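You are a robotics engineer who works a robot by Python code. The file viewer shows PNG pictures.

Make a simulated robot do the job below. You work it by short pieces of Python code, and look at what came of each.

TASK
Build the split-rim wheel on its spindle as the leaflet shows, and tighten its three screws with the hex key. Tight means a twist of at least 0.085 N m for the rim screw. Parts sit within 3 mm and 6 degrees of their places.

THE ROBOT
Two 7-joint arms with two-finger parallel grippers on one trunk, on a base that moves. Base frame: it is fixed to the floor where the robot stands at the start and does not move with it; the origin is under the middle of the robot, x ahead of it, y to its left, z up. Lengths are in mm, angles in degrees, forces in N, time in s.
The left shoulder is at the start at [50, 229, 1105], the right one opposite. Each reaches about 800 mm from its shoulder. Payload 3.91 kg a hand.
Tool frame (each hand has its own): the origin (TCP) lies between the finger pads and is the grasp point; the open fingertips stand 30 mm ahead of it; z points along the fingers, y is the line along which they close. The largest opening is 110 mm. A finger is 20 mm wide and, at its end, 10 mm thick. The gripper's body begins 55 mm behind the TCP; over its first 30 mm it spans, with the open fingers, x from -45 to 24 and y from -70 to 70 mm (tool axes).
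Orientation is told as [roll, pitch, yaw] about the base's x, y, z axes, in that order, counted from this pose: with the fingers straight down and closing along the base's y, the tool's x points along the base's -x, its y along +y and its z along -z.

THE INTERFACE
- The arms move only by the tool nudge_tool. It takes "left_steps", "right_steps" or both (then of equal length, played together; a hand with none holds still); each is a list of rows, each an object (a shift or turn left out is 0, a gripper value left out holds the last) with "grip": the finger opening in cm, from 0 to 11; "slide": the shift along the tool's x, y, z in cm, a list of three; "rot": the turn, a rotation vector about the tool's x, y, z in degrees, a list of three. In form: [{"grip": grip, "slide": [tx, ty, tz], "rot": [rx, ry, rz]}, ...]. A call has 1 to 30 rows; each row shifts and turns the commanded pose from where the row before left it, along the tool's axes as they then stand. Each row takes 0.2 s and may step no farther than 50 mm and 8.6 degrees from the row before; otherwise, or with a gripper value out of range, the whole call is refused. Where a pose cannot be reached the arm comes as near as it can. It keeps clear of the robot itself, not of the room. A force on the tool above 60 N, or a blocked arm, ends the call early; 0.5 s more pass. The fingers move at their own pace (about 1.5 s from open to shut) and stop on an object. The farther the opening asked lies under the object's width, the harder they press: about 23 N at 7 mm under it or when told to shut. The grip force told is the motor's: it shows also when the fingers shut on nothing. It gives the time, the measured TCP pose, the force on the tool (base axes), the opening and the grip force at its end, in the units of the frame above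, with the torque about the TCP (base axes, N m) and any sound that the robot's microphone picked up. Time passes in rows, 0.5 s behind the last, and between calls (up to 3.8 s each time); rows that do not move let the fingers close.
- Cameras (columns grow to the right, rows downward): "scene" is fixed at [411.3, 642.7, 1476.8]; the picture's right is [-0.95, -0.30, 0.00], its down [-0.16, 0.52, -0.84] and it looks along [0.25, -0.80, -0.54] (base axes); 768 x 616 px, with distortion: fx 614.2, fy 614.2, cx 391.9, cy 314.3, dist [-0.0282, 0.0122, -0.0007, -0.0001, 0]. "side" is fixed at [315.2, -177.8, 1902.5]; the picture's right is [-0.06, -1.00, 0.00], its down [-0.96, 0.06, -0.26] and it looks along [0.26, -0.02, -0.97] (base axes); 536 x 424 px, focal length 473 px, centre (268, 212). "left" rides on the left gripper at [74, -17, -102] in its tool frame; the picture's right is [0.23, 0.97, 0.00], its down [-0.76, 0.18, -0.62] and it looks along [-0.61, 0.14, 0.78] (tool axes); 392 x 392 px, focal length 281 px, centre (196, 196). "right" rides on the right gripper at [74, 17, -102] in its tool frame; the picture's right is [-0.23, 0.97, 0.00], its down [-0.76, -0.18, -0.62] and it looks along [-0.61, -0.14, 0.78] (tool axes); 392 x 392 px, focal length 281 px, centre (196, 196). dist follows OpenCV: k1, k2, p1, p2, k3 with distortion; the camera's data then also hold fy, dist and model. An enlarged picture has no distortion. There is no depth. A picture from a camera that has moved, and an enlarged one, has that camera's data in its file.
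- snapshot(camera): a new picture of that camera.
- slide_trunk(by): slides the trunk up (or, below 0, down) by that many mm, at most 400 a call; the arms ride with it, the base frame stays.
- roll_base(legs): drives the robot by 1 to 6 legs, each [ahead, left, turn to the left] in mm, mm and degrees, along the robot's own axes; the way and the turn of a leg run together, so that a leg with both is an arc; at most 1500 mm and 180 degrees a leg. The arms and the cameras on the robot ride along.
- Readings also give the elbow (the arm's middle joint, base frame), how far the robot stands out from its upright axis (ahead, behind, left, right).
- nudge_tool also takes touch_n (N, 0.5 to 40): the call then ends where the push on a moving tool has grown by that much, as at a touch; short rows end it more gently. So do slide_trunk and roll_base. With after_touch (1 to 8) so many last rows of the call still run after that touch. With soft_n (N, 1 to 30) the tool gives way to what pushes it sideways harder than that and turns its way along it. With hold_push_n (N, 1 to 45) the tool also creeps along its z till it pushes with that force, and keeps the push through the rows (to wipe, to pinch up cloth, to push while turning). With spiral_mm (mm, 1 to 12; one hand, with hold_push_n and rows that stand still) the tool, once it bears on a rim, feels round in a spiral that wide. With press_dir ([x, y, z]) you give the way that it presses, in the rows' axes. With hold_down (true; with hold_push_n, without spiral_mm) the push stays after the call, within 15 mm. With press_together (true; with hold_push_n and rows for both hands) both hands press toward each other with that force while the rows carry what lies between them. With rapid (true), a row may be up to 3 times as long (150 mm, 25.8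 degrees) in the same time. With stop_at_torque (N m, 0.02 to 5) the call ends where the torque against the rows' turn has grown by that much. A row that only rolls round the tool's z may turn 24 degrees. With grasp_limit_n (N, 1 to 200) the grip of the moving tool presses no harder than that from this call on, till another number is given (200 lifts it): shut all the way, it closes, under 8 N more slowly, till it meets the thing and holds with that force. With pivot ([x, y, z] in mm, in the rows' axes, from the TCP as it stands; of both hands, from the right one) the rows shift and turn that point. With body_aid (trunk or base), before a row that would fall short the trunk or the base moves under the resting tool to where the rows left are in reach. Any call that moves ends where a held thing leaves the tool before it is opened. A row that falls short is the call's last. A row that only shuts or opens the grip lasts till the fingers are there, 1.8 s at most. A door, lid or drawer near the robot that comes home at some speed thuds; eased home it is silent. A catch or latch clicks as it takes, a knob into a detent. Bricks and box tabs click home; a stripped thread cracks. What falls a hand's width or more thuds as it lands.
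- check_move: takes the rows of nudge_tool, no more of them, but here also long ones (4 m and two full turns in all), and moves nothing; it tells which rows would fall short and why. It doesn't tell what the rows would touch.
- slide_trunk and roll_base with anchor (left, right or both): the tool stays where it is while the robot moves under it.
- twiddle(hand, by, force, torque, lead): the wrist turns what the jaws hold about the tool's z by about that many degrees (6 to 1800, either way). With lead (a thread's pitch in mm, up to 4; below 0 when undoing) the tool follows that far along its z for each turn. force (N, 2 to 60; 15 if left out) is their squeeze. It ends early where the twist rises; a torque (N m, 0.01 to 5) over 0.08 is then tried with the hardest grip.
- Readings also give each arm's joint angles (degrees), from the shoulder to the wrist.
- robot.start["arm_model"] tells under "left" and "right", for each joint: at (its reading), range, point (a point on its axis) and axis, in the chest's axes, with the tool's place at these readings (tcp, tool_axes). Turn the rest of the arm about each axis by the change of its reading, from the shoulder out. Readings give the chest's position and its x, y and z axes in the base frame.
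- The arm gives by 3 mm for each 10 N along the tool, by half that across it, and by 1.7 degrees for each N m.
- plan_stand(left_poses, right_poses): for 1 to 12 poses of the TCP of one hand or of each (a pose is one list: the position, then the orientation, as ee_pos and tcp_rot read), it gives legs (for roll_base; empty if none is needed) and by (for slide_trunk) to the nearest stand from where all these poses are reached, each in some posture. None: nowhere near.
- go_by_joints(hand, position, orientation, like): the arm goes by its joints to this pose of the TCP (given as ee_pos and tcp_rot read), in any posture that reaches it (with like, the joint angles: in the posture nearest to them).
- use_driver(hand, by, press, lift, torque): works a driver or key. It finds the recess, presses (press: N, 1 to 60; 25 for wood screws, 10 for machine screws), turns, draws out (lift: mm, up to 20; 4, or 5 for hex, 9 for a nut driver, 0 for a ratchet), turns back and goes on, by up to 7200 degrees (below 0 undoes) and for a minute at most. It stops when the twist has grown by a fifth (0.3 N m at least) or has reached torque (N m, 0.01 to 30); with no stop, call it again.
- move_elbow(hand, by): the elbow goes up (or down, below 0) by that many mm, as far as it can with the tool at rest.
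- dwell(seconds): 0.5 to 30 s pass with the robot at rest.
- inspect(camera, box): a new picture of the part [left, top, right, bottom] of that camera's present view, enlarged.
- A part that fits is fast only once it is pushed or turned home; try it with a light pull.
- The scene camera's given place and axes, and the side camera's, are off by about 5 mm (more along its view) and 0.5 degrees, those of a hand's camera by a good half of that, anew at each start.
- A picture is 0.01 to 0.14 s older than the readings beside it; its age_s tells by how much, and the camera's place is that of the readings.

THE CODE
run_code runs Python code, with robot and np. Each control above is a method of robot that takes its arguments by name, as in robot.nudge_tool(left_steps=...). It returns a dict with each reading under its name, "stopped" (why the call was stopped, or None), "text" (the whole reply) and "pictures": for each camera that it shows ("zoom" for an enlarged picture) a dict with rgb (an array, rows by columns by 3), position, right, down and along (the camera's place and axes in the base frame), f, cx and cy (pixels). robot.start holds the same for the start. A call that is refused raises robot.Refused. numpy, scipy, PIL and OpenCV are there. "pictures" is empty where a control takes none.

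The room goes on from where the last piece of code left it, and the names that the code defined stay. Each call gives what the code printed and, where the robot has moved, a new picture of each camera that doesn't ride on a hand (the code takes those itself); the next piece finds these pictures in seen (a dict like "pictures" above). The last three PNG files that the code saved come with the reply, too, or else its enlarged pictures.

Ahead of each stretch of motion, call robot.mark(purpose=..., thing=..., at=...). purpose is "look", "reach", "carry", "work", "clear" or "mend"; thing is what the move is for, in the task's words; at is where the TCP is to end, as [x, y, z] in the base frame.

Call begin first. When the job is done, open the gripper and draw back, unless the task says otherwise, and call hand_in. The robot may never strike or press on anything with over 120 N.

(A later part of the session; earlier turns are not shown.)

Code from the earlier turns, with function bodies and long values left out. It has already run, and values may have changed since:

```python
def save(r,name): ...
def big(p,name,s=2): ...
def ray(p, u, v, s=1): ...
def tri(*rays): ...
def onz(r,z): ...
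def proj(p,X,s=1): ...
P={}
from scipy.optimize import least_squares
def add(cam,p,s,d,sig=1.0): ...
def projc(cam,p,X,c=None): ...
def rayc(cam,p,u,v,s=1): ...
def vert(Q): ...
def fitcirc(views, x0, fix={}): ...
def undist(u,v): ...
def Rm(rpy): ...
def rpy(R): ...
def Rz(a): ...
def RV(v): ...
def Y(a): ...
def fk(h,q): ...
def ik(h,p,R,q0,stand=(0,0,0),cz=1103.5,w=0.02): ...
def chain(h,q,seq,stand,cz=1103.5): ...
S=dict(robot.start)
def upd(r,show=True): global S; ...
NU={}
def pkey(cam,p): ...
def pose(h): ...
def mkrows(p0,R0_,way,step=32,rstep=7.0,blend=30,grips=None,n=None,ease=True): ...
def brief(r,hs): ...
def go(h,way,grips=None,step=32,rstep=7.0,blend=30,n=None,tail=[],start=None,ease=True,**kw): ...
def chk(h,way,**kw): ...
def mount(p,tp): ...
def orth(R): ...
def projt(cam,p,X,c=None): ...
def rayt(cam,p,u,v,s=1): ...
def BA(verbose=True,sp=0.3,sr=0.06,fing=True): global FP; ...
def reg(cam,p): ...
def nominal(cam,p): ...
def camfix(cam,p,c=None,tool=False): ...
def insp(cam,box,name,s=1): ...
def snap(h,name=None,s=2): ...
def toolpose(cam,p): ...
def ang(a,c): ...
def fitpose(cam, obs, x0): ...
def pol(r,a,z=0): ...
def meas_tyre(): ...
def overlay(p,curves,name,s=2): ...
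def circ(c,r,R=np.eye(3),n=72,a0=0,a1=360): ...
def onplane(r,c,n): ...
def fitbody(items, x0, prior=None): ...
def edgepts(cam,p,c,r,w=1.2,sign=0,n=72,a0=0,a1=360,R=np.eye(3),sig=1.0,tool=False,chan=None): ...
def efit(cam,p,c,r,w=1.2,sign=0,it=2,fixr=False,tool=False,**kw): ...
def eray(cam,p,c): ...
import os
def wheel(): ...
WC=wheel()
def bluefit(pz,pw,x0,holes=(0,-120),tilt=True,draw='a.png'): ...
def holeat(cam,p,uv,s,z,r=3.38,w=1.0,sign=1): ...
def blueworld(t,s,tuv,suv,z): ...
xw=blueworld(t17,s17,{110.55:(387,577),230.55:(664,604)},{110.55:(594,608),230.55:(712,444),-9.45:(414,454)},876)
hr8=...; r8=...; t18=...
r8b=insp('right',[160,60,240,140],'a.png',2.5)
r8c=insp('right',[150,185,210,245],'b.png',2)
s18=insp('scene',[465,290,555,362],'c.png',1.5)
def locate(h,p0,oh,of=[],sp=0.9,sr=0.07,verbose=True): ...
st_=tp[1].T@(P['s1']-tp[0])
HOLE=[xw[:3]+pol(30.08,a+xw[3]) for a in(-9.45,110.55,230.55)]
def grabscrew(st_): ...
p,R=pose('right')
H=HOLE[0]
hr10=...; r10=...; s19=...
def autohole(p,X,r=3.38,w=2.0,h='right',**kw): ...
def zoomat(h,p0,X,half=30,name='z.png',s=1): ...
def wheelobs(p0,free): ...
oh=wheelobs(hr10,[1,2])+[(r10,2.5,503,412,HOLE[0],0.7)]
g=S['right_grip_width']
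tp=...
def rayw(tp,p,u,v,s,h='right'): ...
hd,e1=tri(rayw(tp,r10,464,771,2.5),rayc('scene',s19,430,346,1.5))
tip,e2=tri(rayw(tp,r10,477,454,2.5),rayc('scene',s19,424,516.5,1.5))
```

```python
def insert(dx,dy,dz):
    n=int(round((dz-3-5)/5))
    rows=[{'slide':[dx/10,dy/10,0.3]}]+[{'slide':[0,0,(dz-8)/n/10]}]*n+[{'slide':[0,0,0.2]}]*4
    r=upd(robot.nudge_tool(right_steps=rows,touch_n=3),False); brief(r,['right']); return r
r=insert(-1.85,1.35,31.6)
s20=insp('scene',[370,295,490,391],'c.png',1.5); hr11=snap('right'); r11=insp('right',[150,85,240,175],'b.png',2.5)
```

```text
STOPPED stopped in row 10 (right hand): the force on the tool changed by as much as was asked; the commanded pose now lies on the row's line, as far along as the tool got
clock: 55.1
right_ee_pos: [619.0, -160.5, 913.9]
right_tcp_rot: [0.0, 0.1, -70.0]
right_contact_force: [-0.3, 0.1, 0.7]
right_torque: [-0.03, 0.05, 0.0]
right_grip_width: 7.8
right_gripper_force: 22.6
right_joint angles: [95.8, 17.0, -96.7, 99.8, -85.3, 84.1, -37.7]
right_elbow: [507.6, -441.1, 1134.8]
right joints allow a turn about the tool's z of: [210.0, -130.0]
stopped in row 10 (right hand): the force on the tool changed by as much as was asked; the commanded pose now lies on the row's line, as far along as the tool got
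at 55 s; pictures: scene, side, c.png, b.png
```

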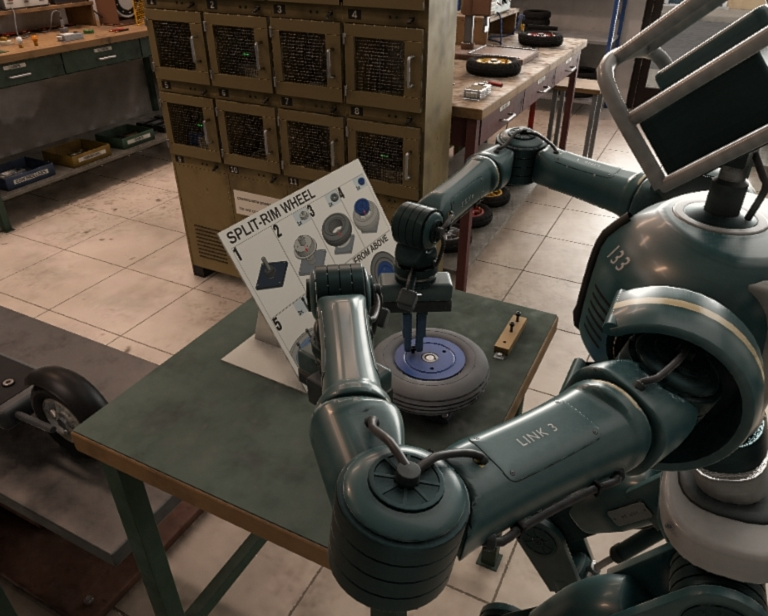

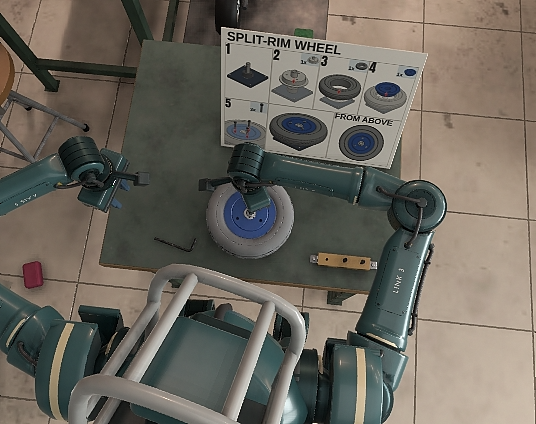

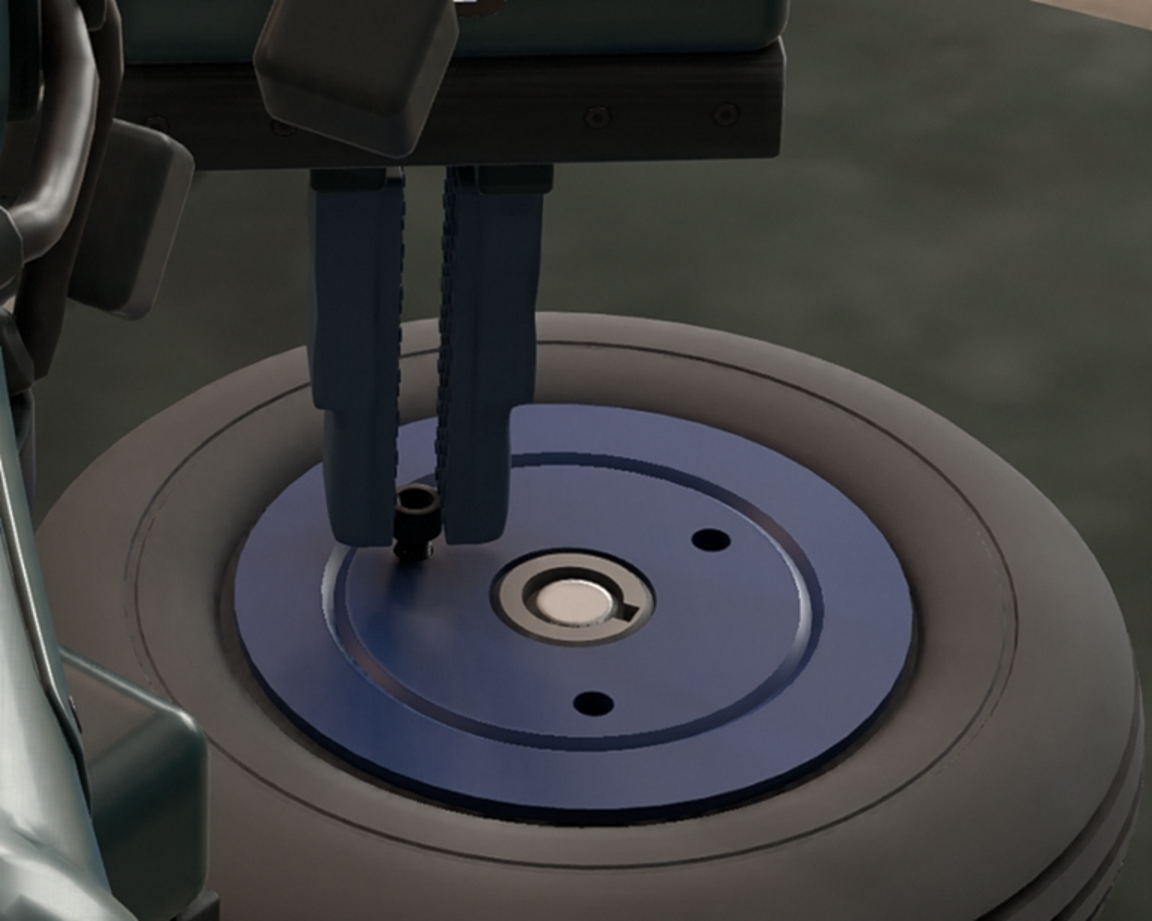

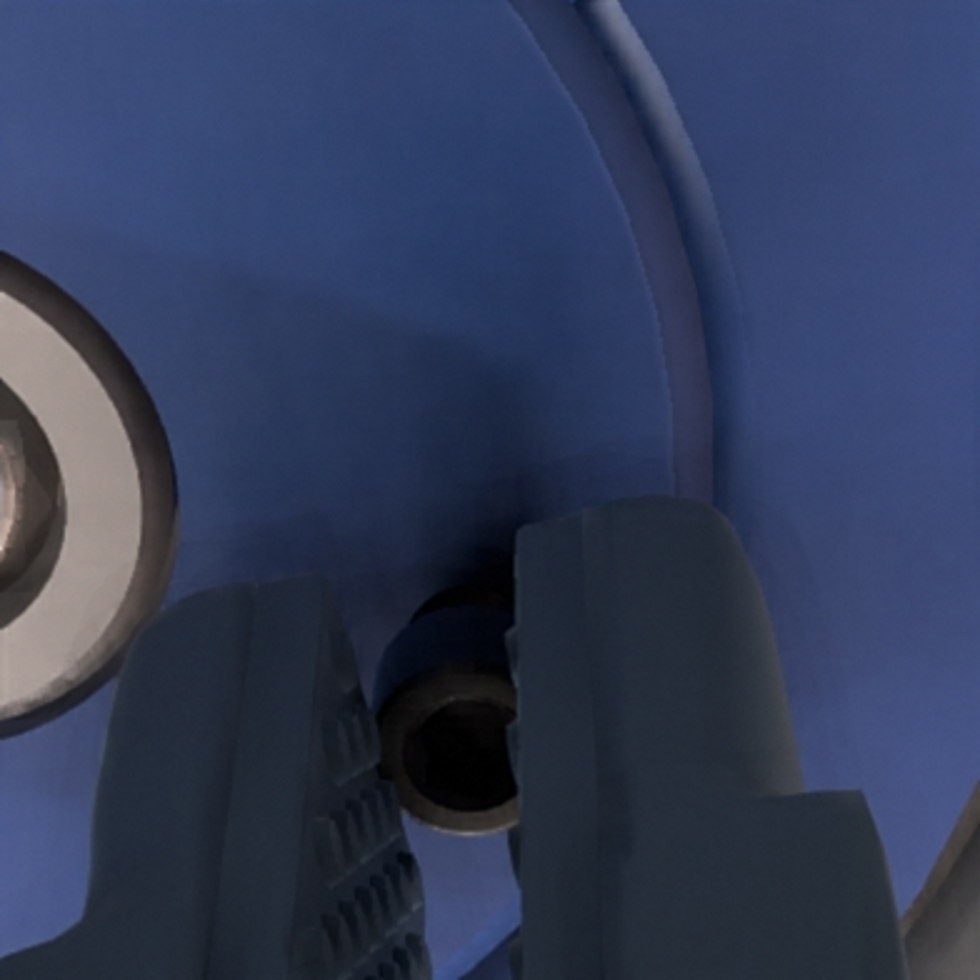

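```python
oh=wheelobs(hr11,[1,2]); g=S['right_grip_width']
tp=locate('right',hr11,oh,[('scene',s20,1.5,392,547,[9.76,g/2+.9,30],1.5),('scene',s20,1.5,445,545,[9.76,-g/2-.9,30],1.5)])
hd,e1=tri(rayw(tp,r11,463,755,2.5),rayc('scene',s20,418,497,1.5)); print(hd,e1,tp[1].T@(hd-tp[0]),'hole in tool',tp[1].T@(HOLE[0]-tp[0]),HOLE[0])
big(s20,'a.png',0.5)
```

```text
hole [-0.38 -0.08  0.  ] 3.46 0.008
  hole [-0.33  0.03  0.  ] 3.44 0.006
  bore [-0.27 -0.04  0.  ] 8.77 0.006
shift [ 0.4   0.14  0.25 -0.01 -0.   -0.03] res [ 0.69  0.01  0.27  0.29 -1.54 -0.54 -0.29  0.44  1.    0.69]
[ 618.04 -159.91  887.87] [0.13755980516826966, 0.13755980516814137] [ 0.61 -0.29 26.  ] hole in tool [ 0.2   0.13 37.52] [ 618.56 -160.13  876.35]
at 55 s; pictures: a.png
```

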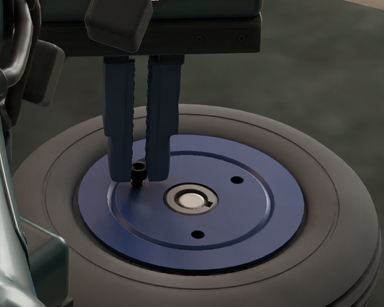

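```python
robot.mark(purpose='work',thing='first rim screw (run in by the fingers)',at=[618.6,-160.1,908.5])
r=upd(robot.twiddle(hand='right',by=720,force=12,torque=0.04,lead=1.0),False); brief(r,['right'])
s21=insp('scene',[370,295,490,391],'c.png',1.5); hr12=snap('right','a.png'); r12=insp('right',[150,85,240,175],'b.png',2.5)
```

```text
clock: 90.0
right_ee_pos: [617.5, -159.5, 913.4]
right_tcp_rot: [-0.6, 0.4, 110.0]
right_contact_force: [-0.4, 0.0, -0.8]
right_mean force: [0.19, -0.28, -0.27]
right_torque: [0.0, -0.01, 0.07]
right_grip_width: 15.0
right_gripper_force: 0.0
right_joint angles: [85.7, 17.2, -86.2, 100.5, -94.3, 93.1, 143.1]
right_elbow: [510.4, -443.3, 1087.5]
fingers rolled: 720.0
strokes: 5
at 90 s; pictures: scene, side, c.png, a.png, b.png
```

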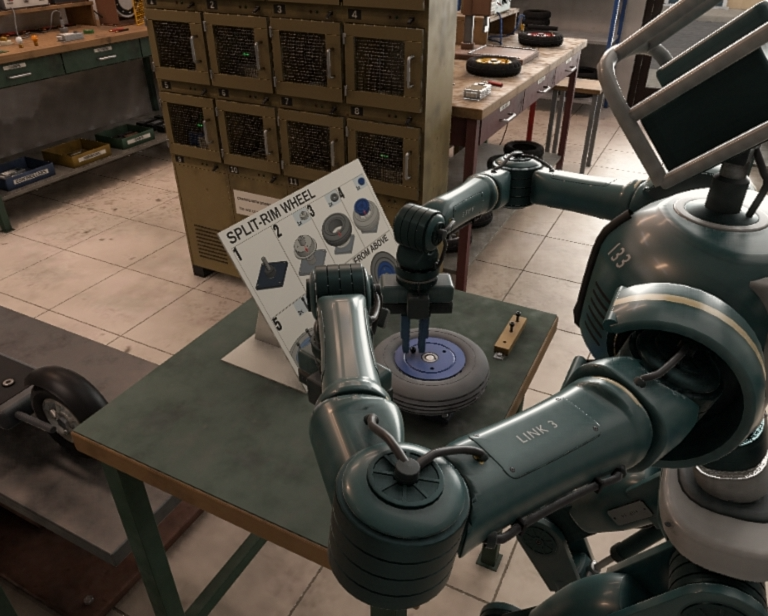

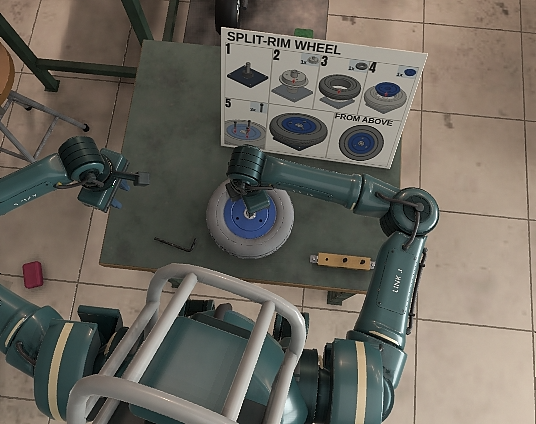

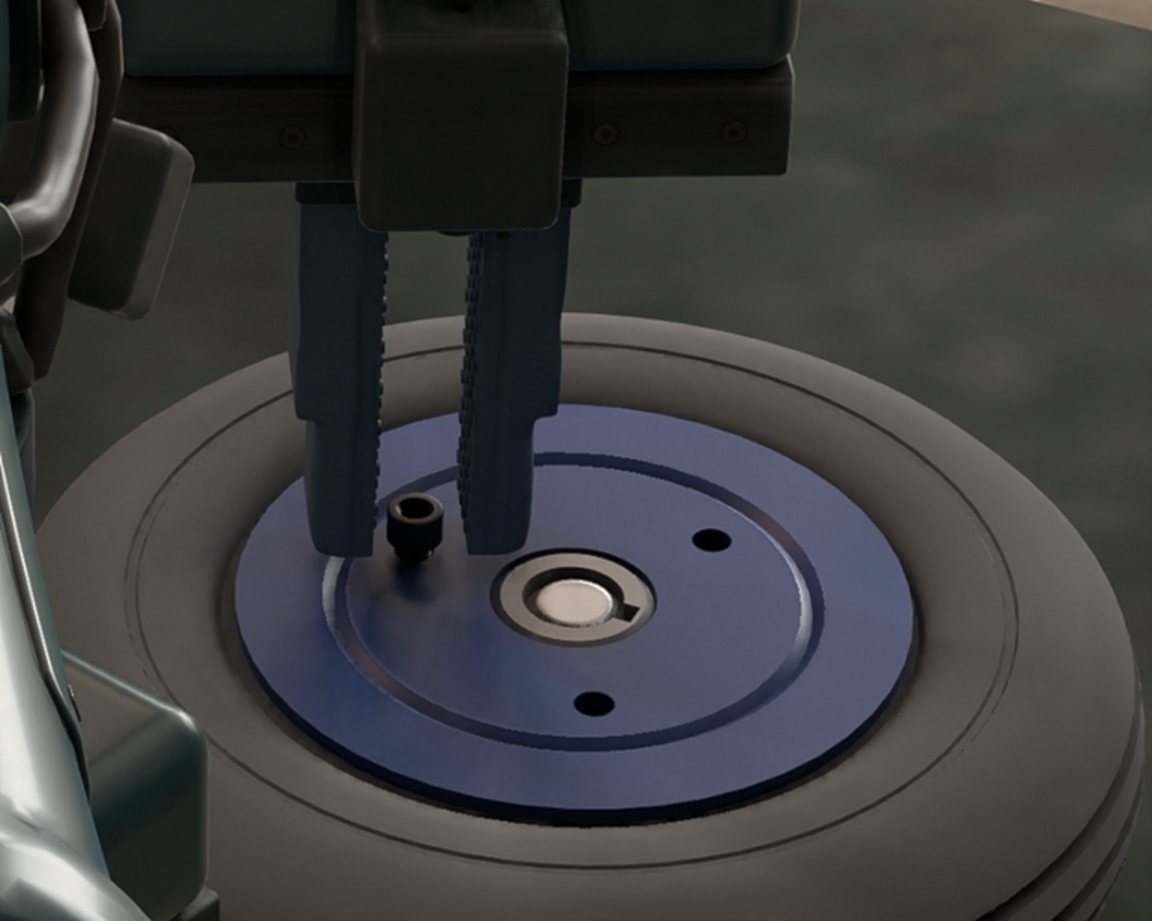

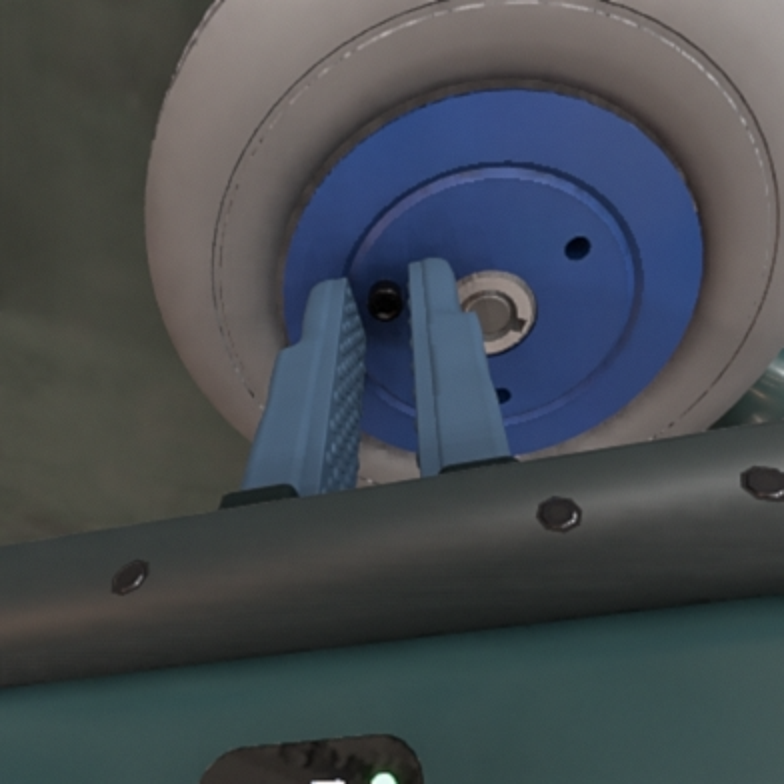

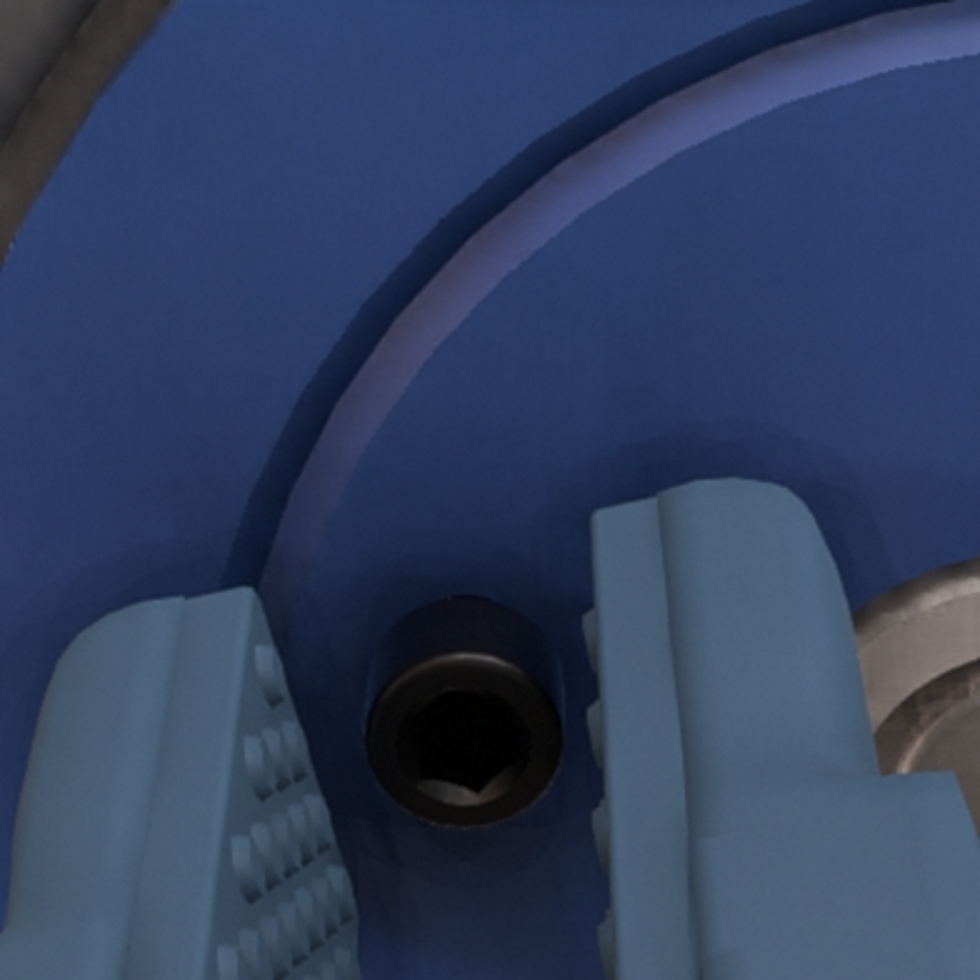

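```python
def headz(s,u,v,H):
    o,d=rayc('scene',s,u,v,1.5); t=((H[:2]-o[:2])@d[:2])/(d[:2]@d[:2]); X=o+t*d; return X[2]-H[2],X[:2]-H[:2]
print(headz(s21,415,508,HOLE[0]))
oh=wheelobs(hr12,[2]); g=S['right_grip_width']
tp=locate('right',hr12,oh,[('scene',s21,1.5,371,556,[-9.76,-g/2-.9,30],1.5),('scene',s21,1.5,469,555,[-9.76,g/2+.9,30],1.5)])
hd,e1=tri(rayw(tp,r12,464,743,2.5),rayc('scene',s21,415,508,1.5)); print(hd,e1,tp[1].T@(hd-tp[0]),'hole in tool',tp[1].T@(HOLE[0]-tp[0]))
r=upd(robot.twiddle(hand='right',by=1400,force=12,torque=0.04,lead=1.0),False); brief(r,['right'])
s22=insp('scene',[370,295,490,391],'c.png',1.5); hr13=snap('right','a.png'); r13=insp('right',[150,85,240,175],'b.png',2.5)
```

```text
(np.float64(8.959298290913694), array([-0.13, -0.03]))
  hole [-0.8  -0.02  0.  ] 3.48 0.008
  bore [-0.57  0.11  0.  ] 8.83 0.013
shift [ 0.53  0.23 -0.5   0.01 -0.02  0.02] res [-1.28  0.31  1.87 -0.49 -0.21  1.19 -0.3   0.91]
[ 618.49 -160.23  885.26] [0.03460992791530164, 0.03460992791547983] [ 0.67 -0.06 27.03] hole in tool [ 0.54 -0.07 35.94]
STOPPED the twist at the wrist rose to the torque asked for
clock: 156.6
right_ee_pos: [618.1, -160.8, 909.5]
right_tcp_rot: [-0.4, 0.6, 163.4]
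right_contact_force: [-0.7, -1.2, -0.1]
right_mean force: [-0.03, 0.17, 0.07]
right_torque: [0.03, 0.01, -0.04]
right_grip_width: 15.0
right_gripper_force: 0.0
right_joint angles: [81.7, 17.1, -82.4, 100.6, -97.5, 96.2, 89.2]
right_elbow: [506.1, -442.6, 1067.4]
fingers rolled: 1041.0
strokes: 8
stopped: the twist at the wrist rose to the torque asked for
at 157 s; pictures: scene, side, c.png, a.png, b.png
```

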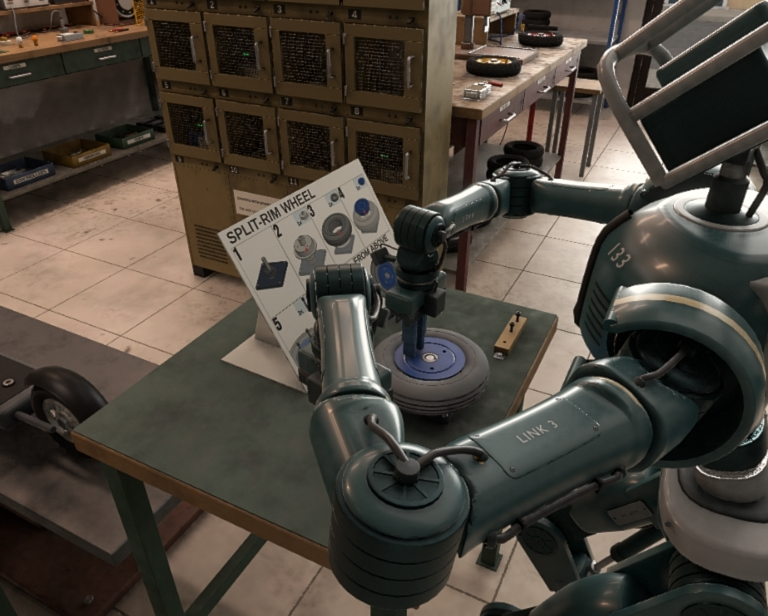

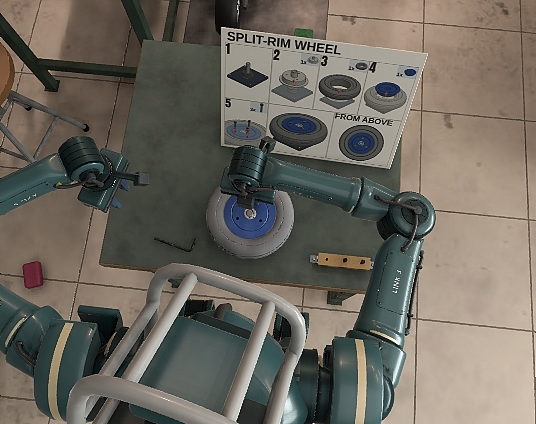

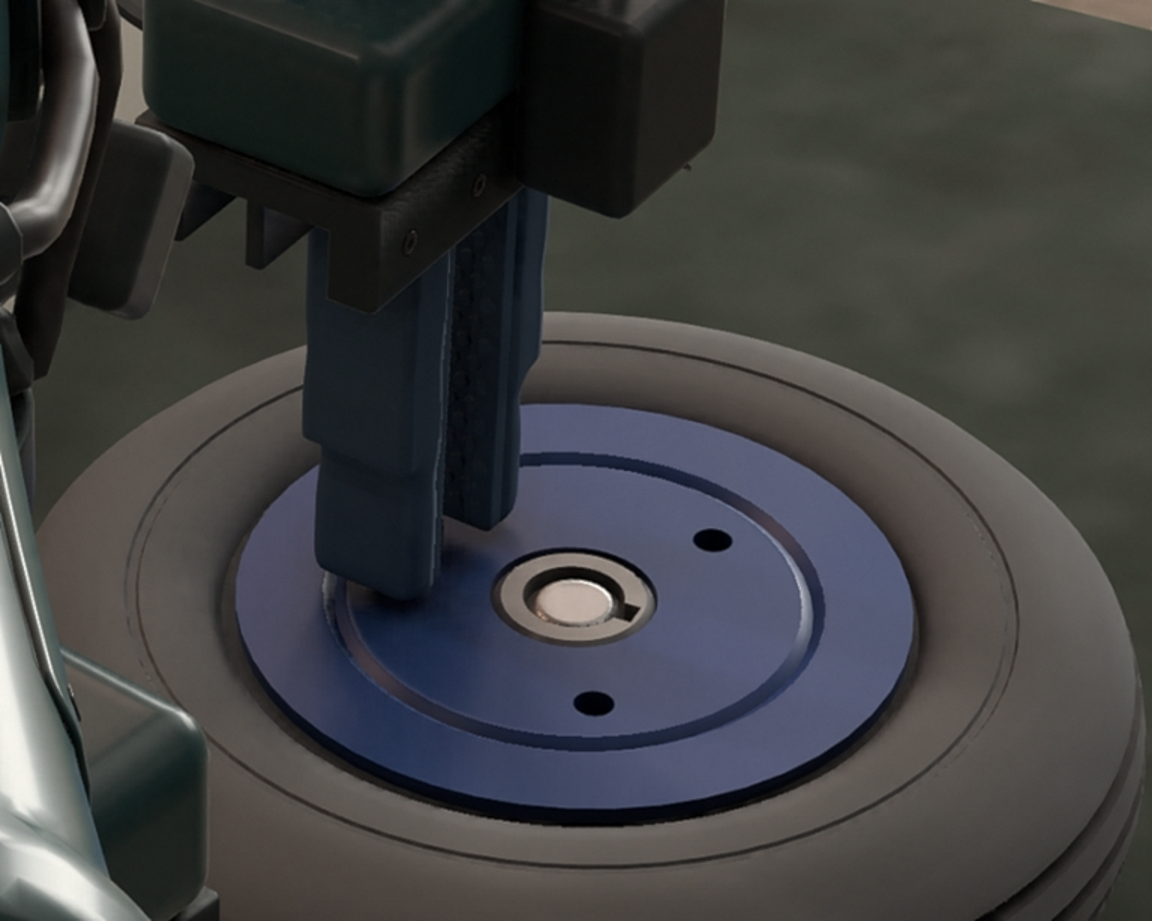

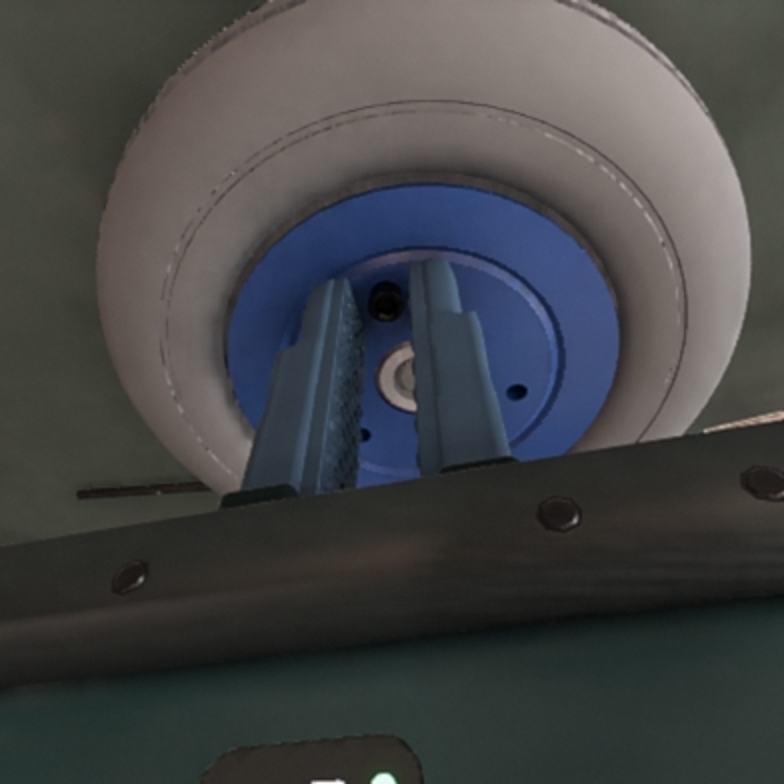

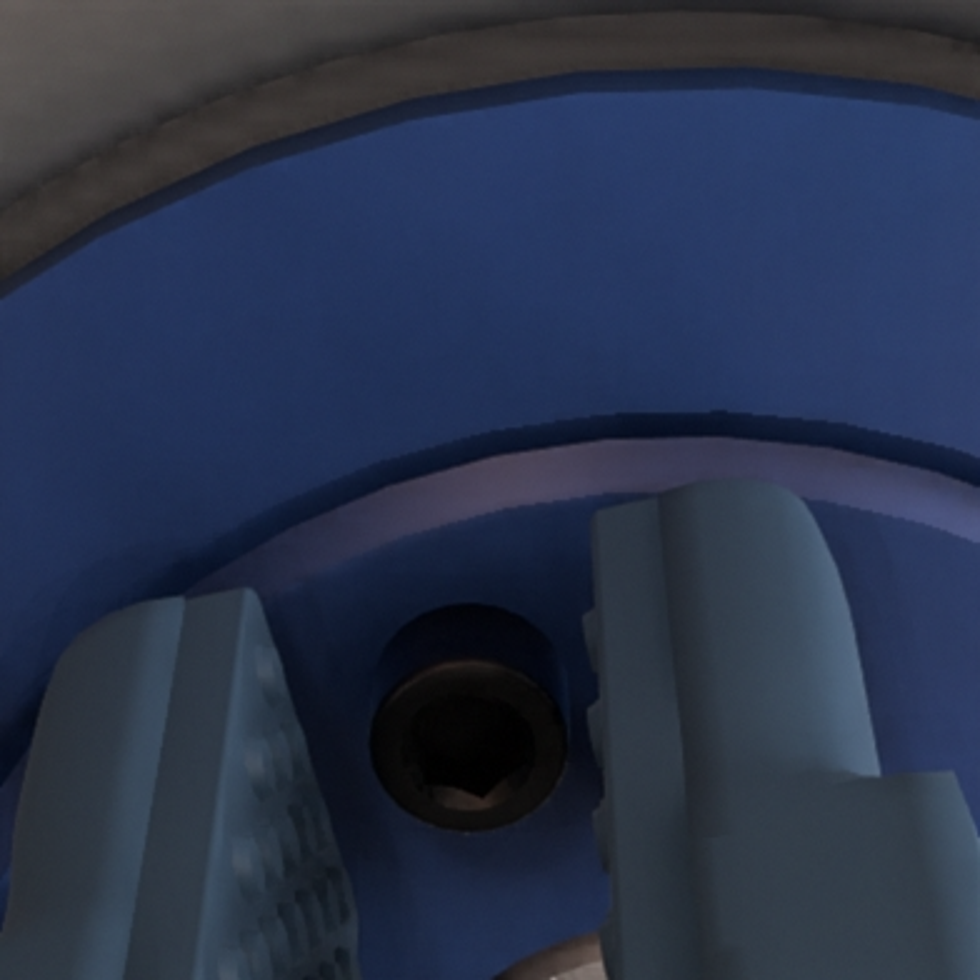

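```python
def toscrew(k,nm,yaw=110):
    p,R=pose('right'); s=P[k]
    robot.mark(purpose='reach',thing=nm,at=[float(s[0]),float(s[1]),861])
    y0=rpy(R)[2]
    r=go('right',[(p+[0,0,26],y0),((s[0]+22,s[1]+40,932),yaw),((s[0],s[1],905),yaw),((s[0],s[1],879),yaw)],step=32,blend=16,grips=[(0.15,22)])
    return r
r=toscrew('s2','second rim screw')
hr14=snap('right','a.png'); r14=insp('right',[150,70,250,170],'b.png',2.5); s23=insp('scene',[465,285,555,357],'c.png',1.5)
s24=insp('scene',[370,295,490,391],'d.png',1.5); os.remove('d.png')
```

```text
clock: 159.7
right_ee_pos: [476.7, -364.8, 880.1]
right_tcp_rot: [0.2, -0.2, 109.8]
right_contact_force: [0.8, -0.7, -0.7]
right_torque: [-0.02, 0.03, 0.01]
right_grip_width: 22.1
right_gripper_force: 0.0
right_joint angles: [70.0, 66.9, -77.6, 137.1, -99.4, 91.6, 129.5]
right_elbow: [310.5, -614.7, 1064.2]
right joints allow a turn about the tool's z of: [40.0, -300.0]
at 160 s; pictures: scene, side, a.png, b.png, c.png
```

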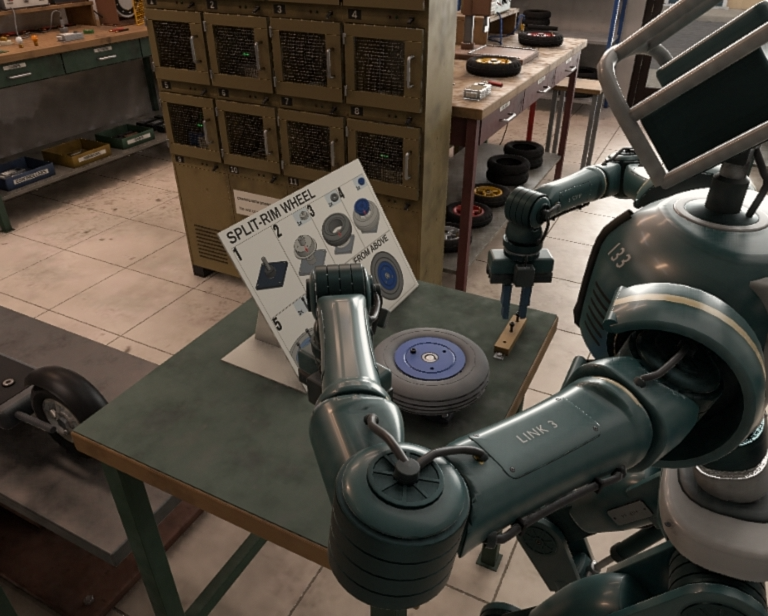

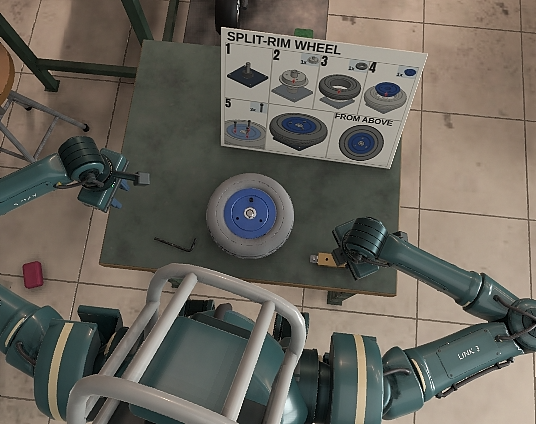

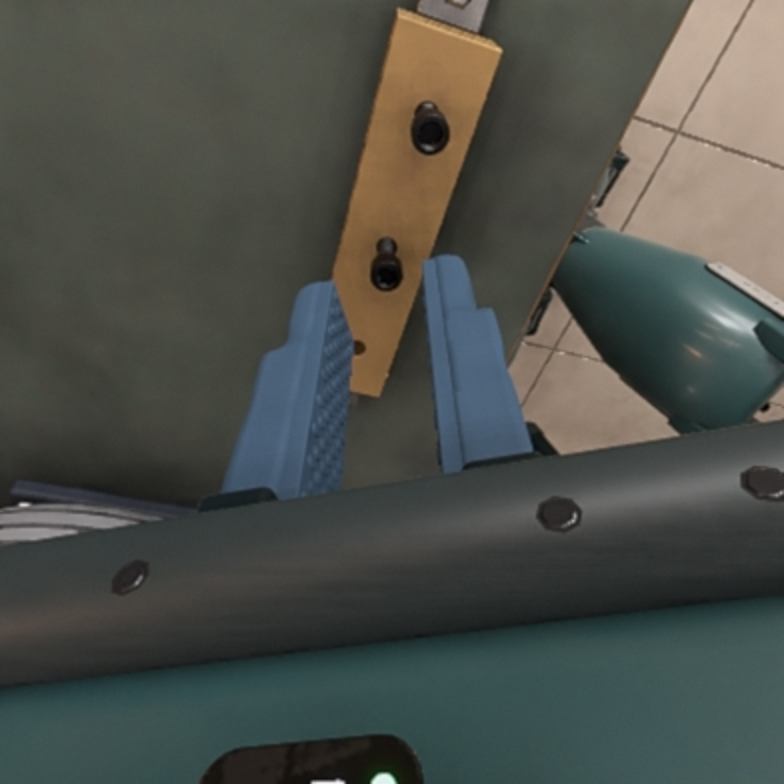

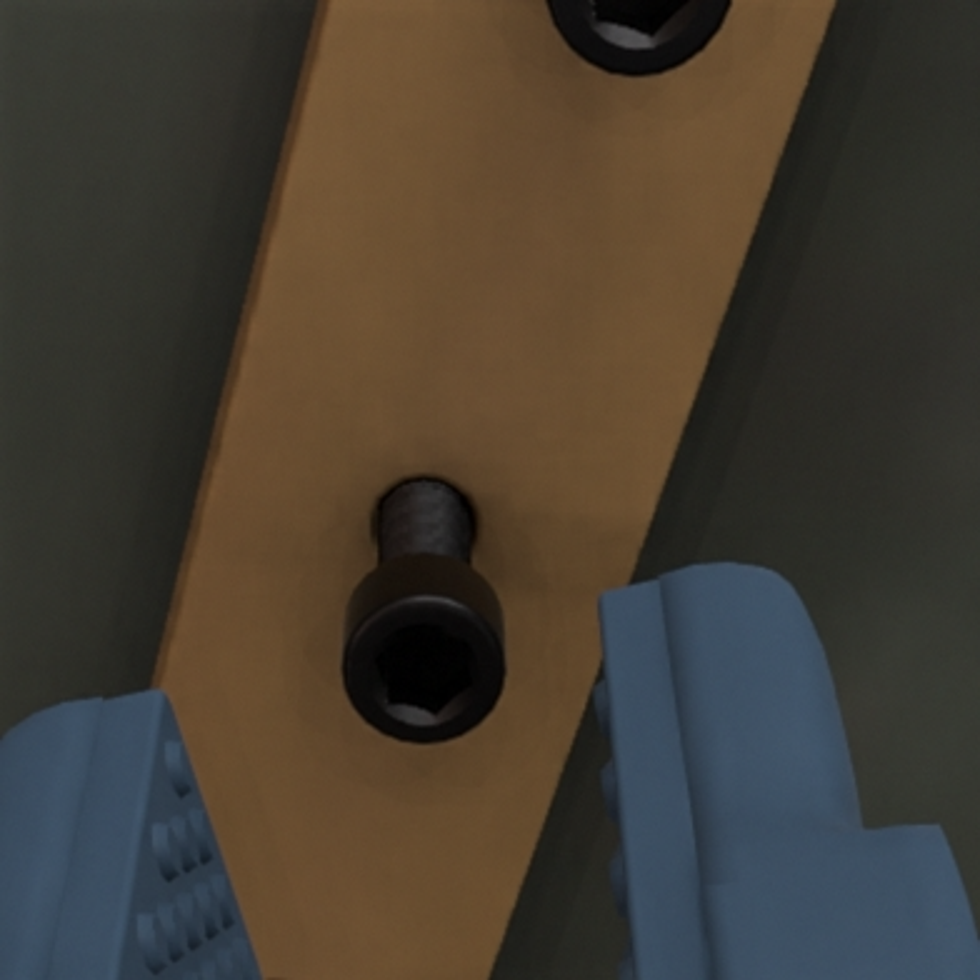

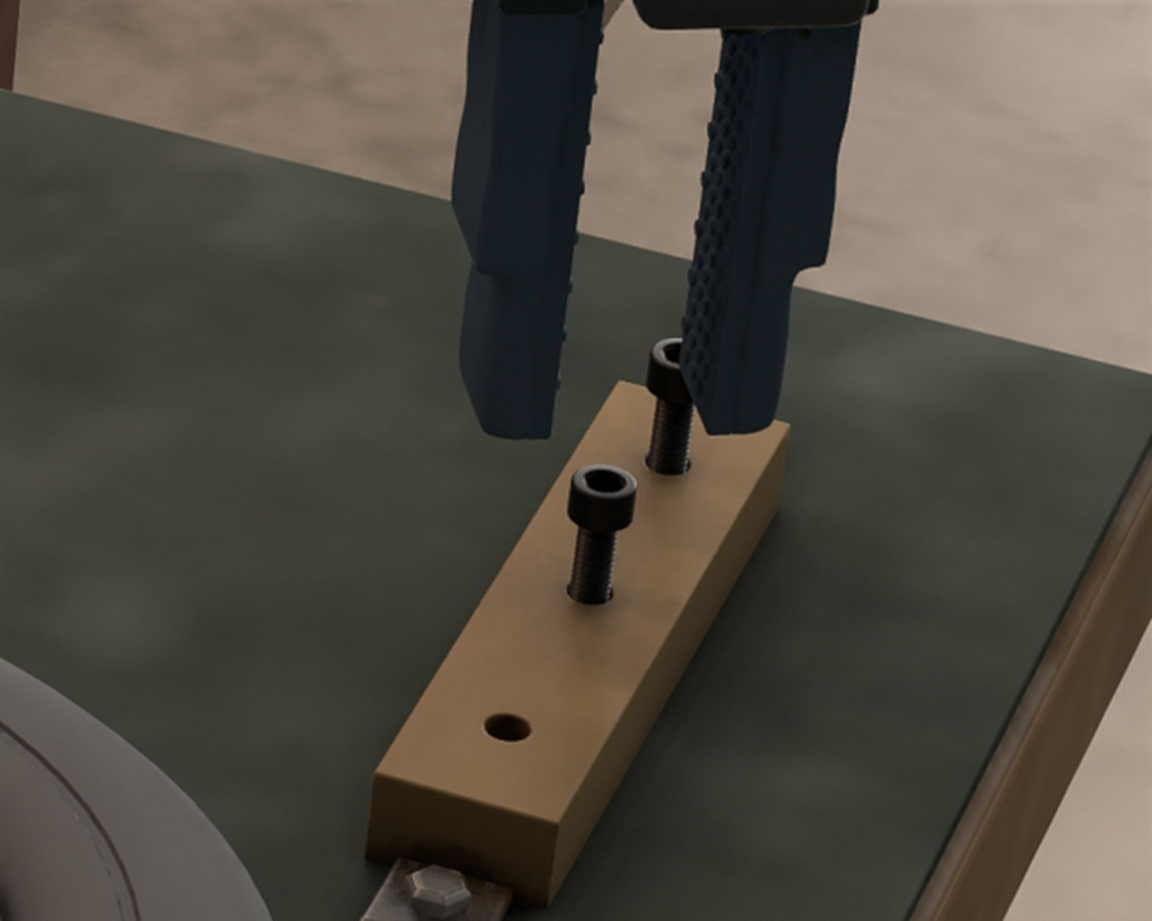

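```python
t19=insp('side',[205,180,295,251],'d.png',2); os.remove('d.png')
for i in(1,2):
    a=efit('side',t19,HOLE[i],3.38,sign=1,chan=[.1,.1,.8])[0]; b=efit('side',t18,HOLE[i],3.38,sign=1,chan=[.1,.1,.8])[0]; print(a-b,a-HOLE[i]); HOLE[i]=a
g=S['right_grip_width']
tp=locate('right',hr14,[(r14,2.5,424,672,P['s2'],1),(hr14,2,430,134,P['s3'],0.4),(hr14,2,502,50,P['blk3'],0.5),(hr14,2,397,10,P['blk4'],0.5),(hr14,2,379,397,P['blk2'],0.5)],
   [('scene',s23,1.5,550,439,[-9.76,-g/2-.9,30],1.0),('scene',s23,1.5,708,435,[-9.76,g/2+.9,30],1.0)])
st_=tp[1].T@(P['s2']-tp[0]); print(tp[0],st_)
def carryscrew(i,nm,yaw=110):
    H=HOLE[i]; robot.mark(purpose='carry',thing=nm,at=[float(H[0]),float(H[1]),914])
    p,R=pose('right')
    return go('right',[((p[0],p[1],910),yaw),((p[0]+10,p[1]+22,960),yaw),((H[0]-7,H[1]-14,960),yaw),((H[0],H[1],948),yaw)],step=30,blend=16)
if np.abs(st_[:2]).max()<3:
    grabscrew(st_)
    if S['right_grip_width']>6:
        carryscrew(1,'second rim screw')
        hr15=snap('right','a.png'); r15=insp('right',[150,85,240,175],'b.png',2.5); s25=insp('scene',[370,295,490,391],'c.png',1.5)
```

```text
[-0.04 -0.03  0.  ] [-0.06 -0.1   0.  ]
[-0.26  0.01  0.  ] [-0.26  0.08  0.  ]
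shift [ 0.26 -0.25 -0.37  0.01  0.   -0.03] res [-0.61 -1.86  0.41  0.13 -0.84  0.08  1.33  3.7  -0.6  -1.87 -0.96  0.83
  0.52  0.96]
[ 476.98 -364.23  879.61] [ 0.52  0.05 44.42]
clock: 161.2
right_ee_pos: [478.1, -365.3, 860.2]
right_contact_force: [0.9, -1.0, 2.1]
right_grip_width: 8.4
right_gripper_force: 23.3
right joints allow a turn about the tool's z of: [40.0, -300.0]
clock: 164.2
right_ee_pos: [577.3, -127.0, 947.8]
right_tcp_rot: [-0.3, 0.4, 109.8]
right_contact_force: [0.3, 0.3, 0.1]
right_torque: [0.01, 0.01, 0.0]
right_grip_width: 8.4
right_gripper_force: 23.0
right_joint angles: [88.8, 12.9, -82.8, 105.7, -89.6, 97.2, 152.8]
right_elbow: [518.9, -420.7, 1104.4]
right joints allow a turn about the tool's z of: [20.0, -320.0]
at 164 s; pictures: scene, side, a.png, b.png, c.png
```

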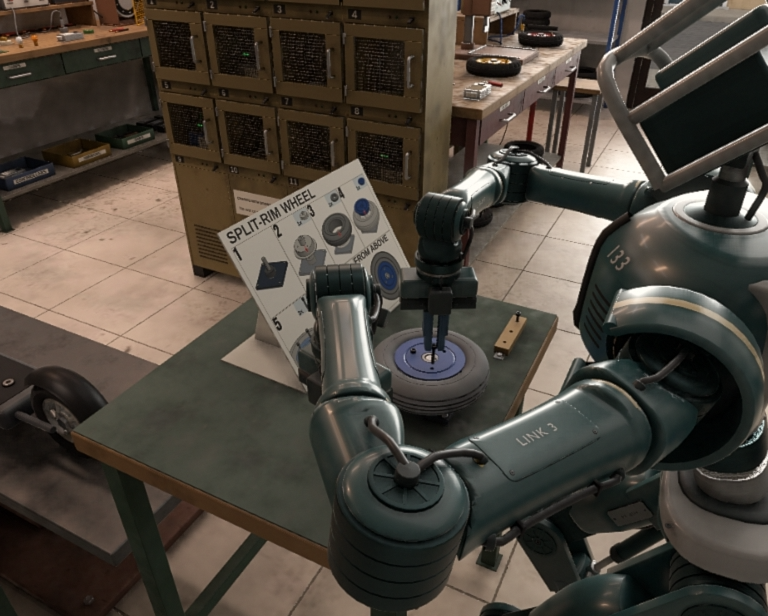

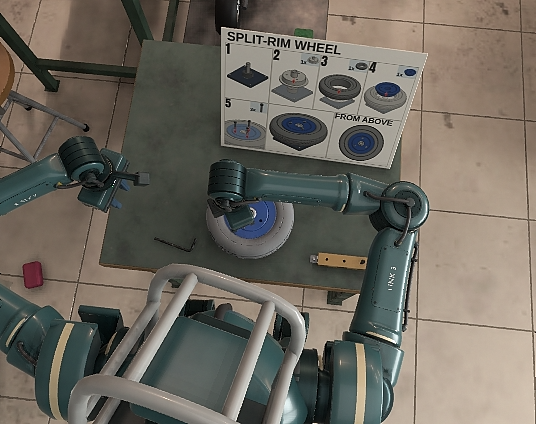

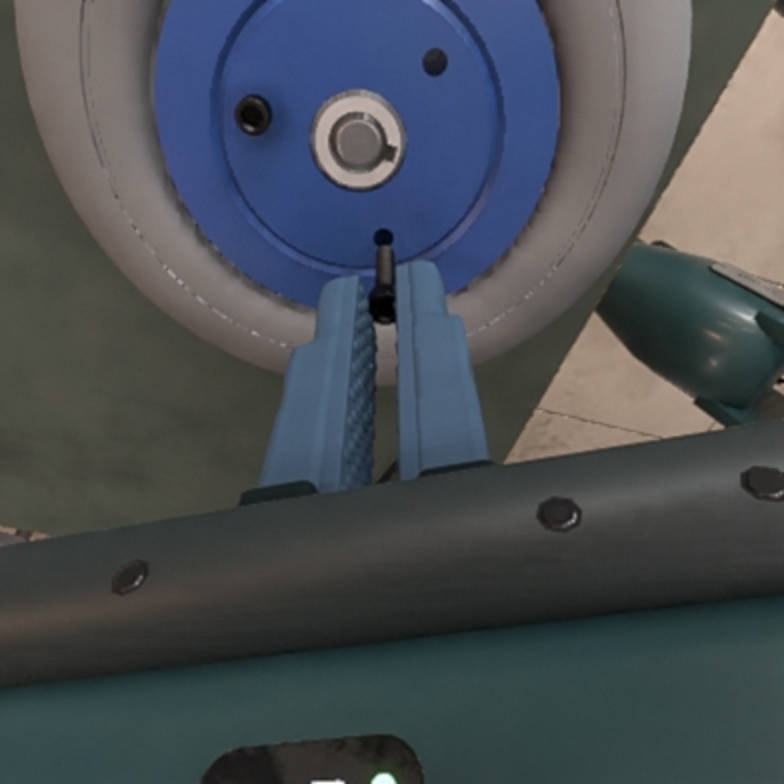

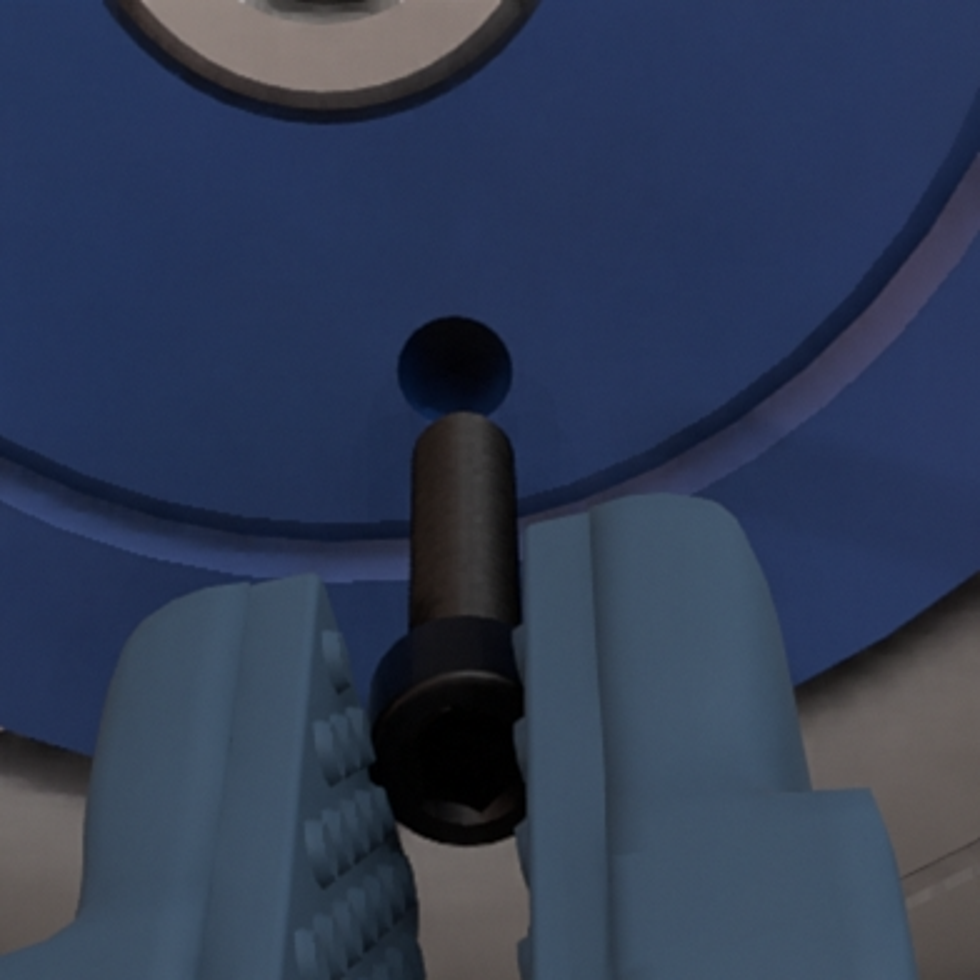

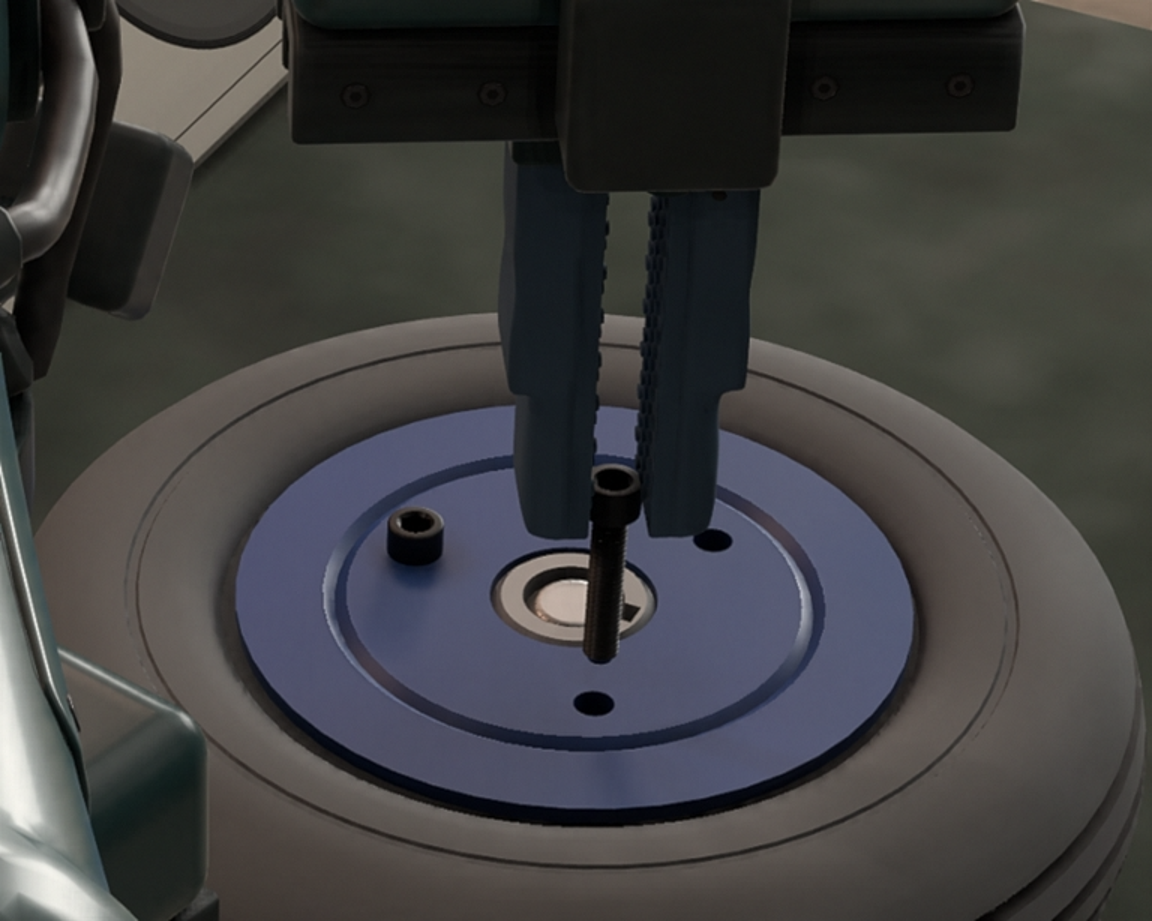

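```python
print('screw1 head',headz(s25,415,521,HOLE[0]))
oh=wheelobs(hr15,[2])+[(r15,2.5,455,369,HOLE[1],0.5)]; g=S['right_grip_width']
tp=locate('right',hr15,oh,[('scene',s25,1.5,587,538,[-9.76,-g/2-.9,30],1.0),('scene',s25,1.5,650,537,[-9.76,g/2+.9,30],1.0)])
hd,e1=tri(rayw(tp,r15,464,761,2.5),rayc('scene',s25,616,479,1.5)); tip,e2=tri(rayw(tp,r15,464,450,2.5),rayc('scene',s25,600.5,654.5,1.5))
print(hd,e1,tip,e2,'in tool',tp[1].T@(hd-tp[0]),tp[1].T@(tip-tp[0]),'hole in tool',tp[1].T@(HOLE[1]-tp[0]),rpy(tp[1]))
big(s25,'a.png',0.3)
```

```text
screw1 head (np.float64(6.2032875500747195), array([-0.2 , -0.05]))
  hole [-0.21 -0.07  0.  ] 3.46 0.014
  bore [-0.24 -0.22  0.  ] 8.64 0.079
shift [ 0.25  0.02  0.41 -0.01  0.01  0.01] res [-0.    0.11  0.07  1.64  0.25 -2.17  0.56  0.83  0.41  0.65]
[ 576.74 -127.28  922.66] [0.23853372544794316, 0.23853372544798623] [ 577.44 -126.89  887.05] [0.009203462827287241, 0.009203462827306289] in tool [ 0.53  0.13 25.51] [ 0.16 -0.49 61.12] hole in tool [ 0.69 -0.97 71.83] [ -0.28   0.39 109.86]
at 164 s; pictures: a.png
```

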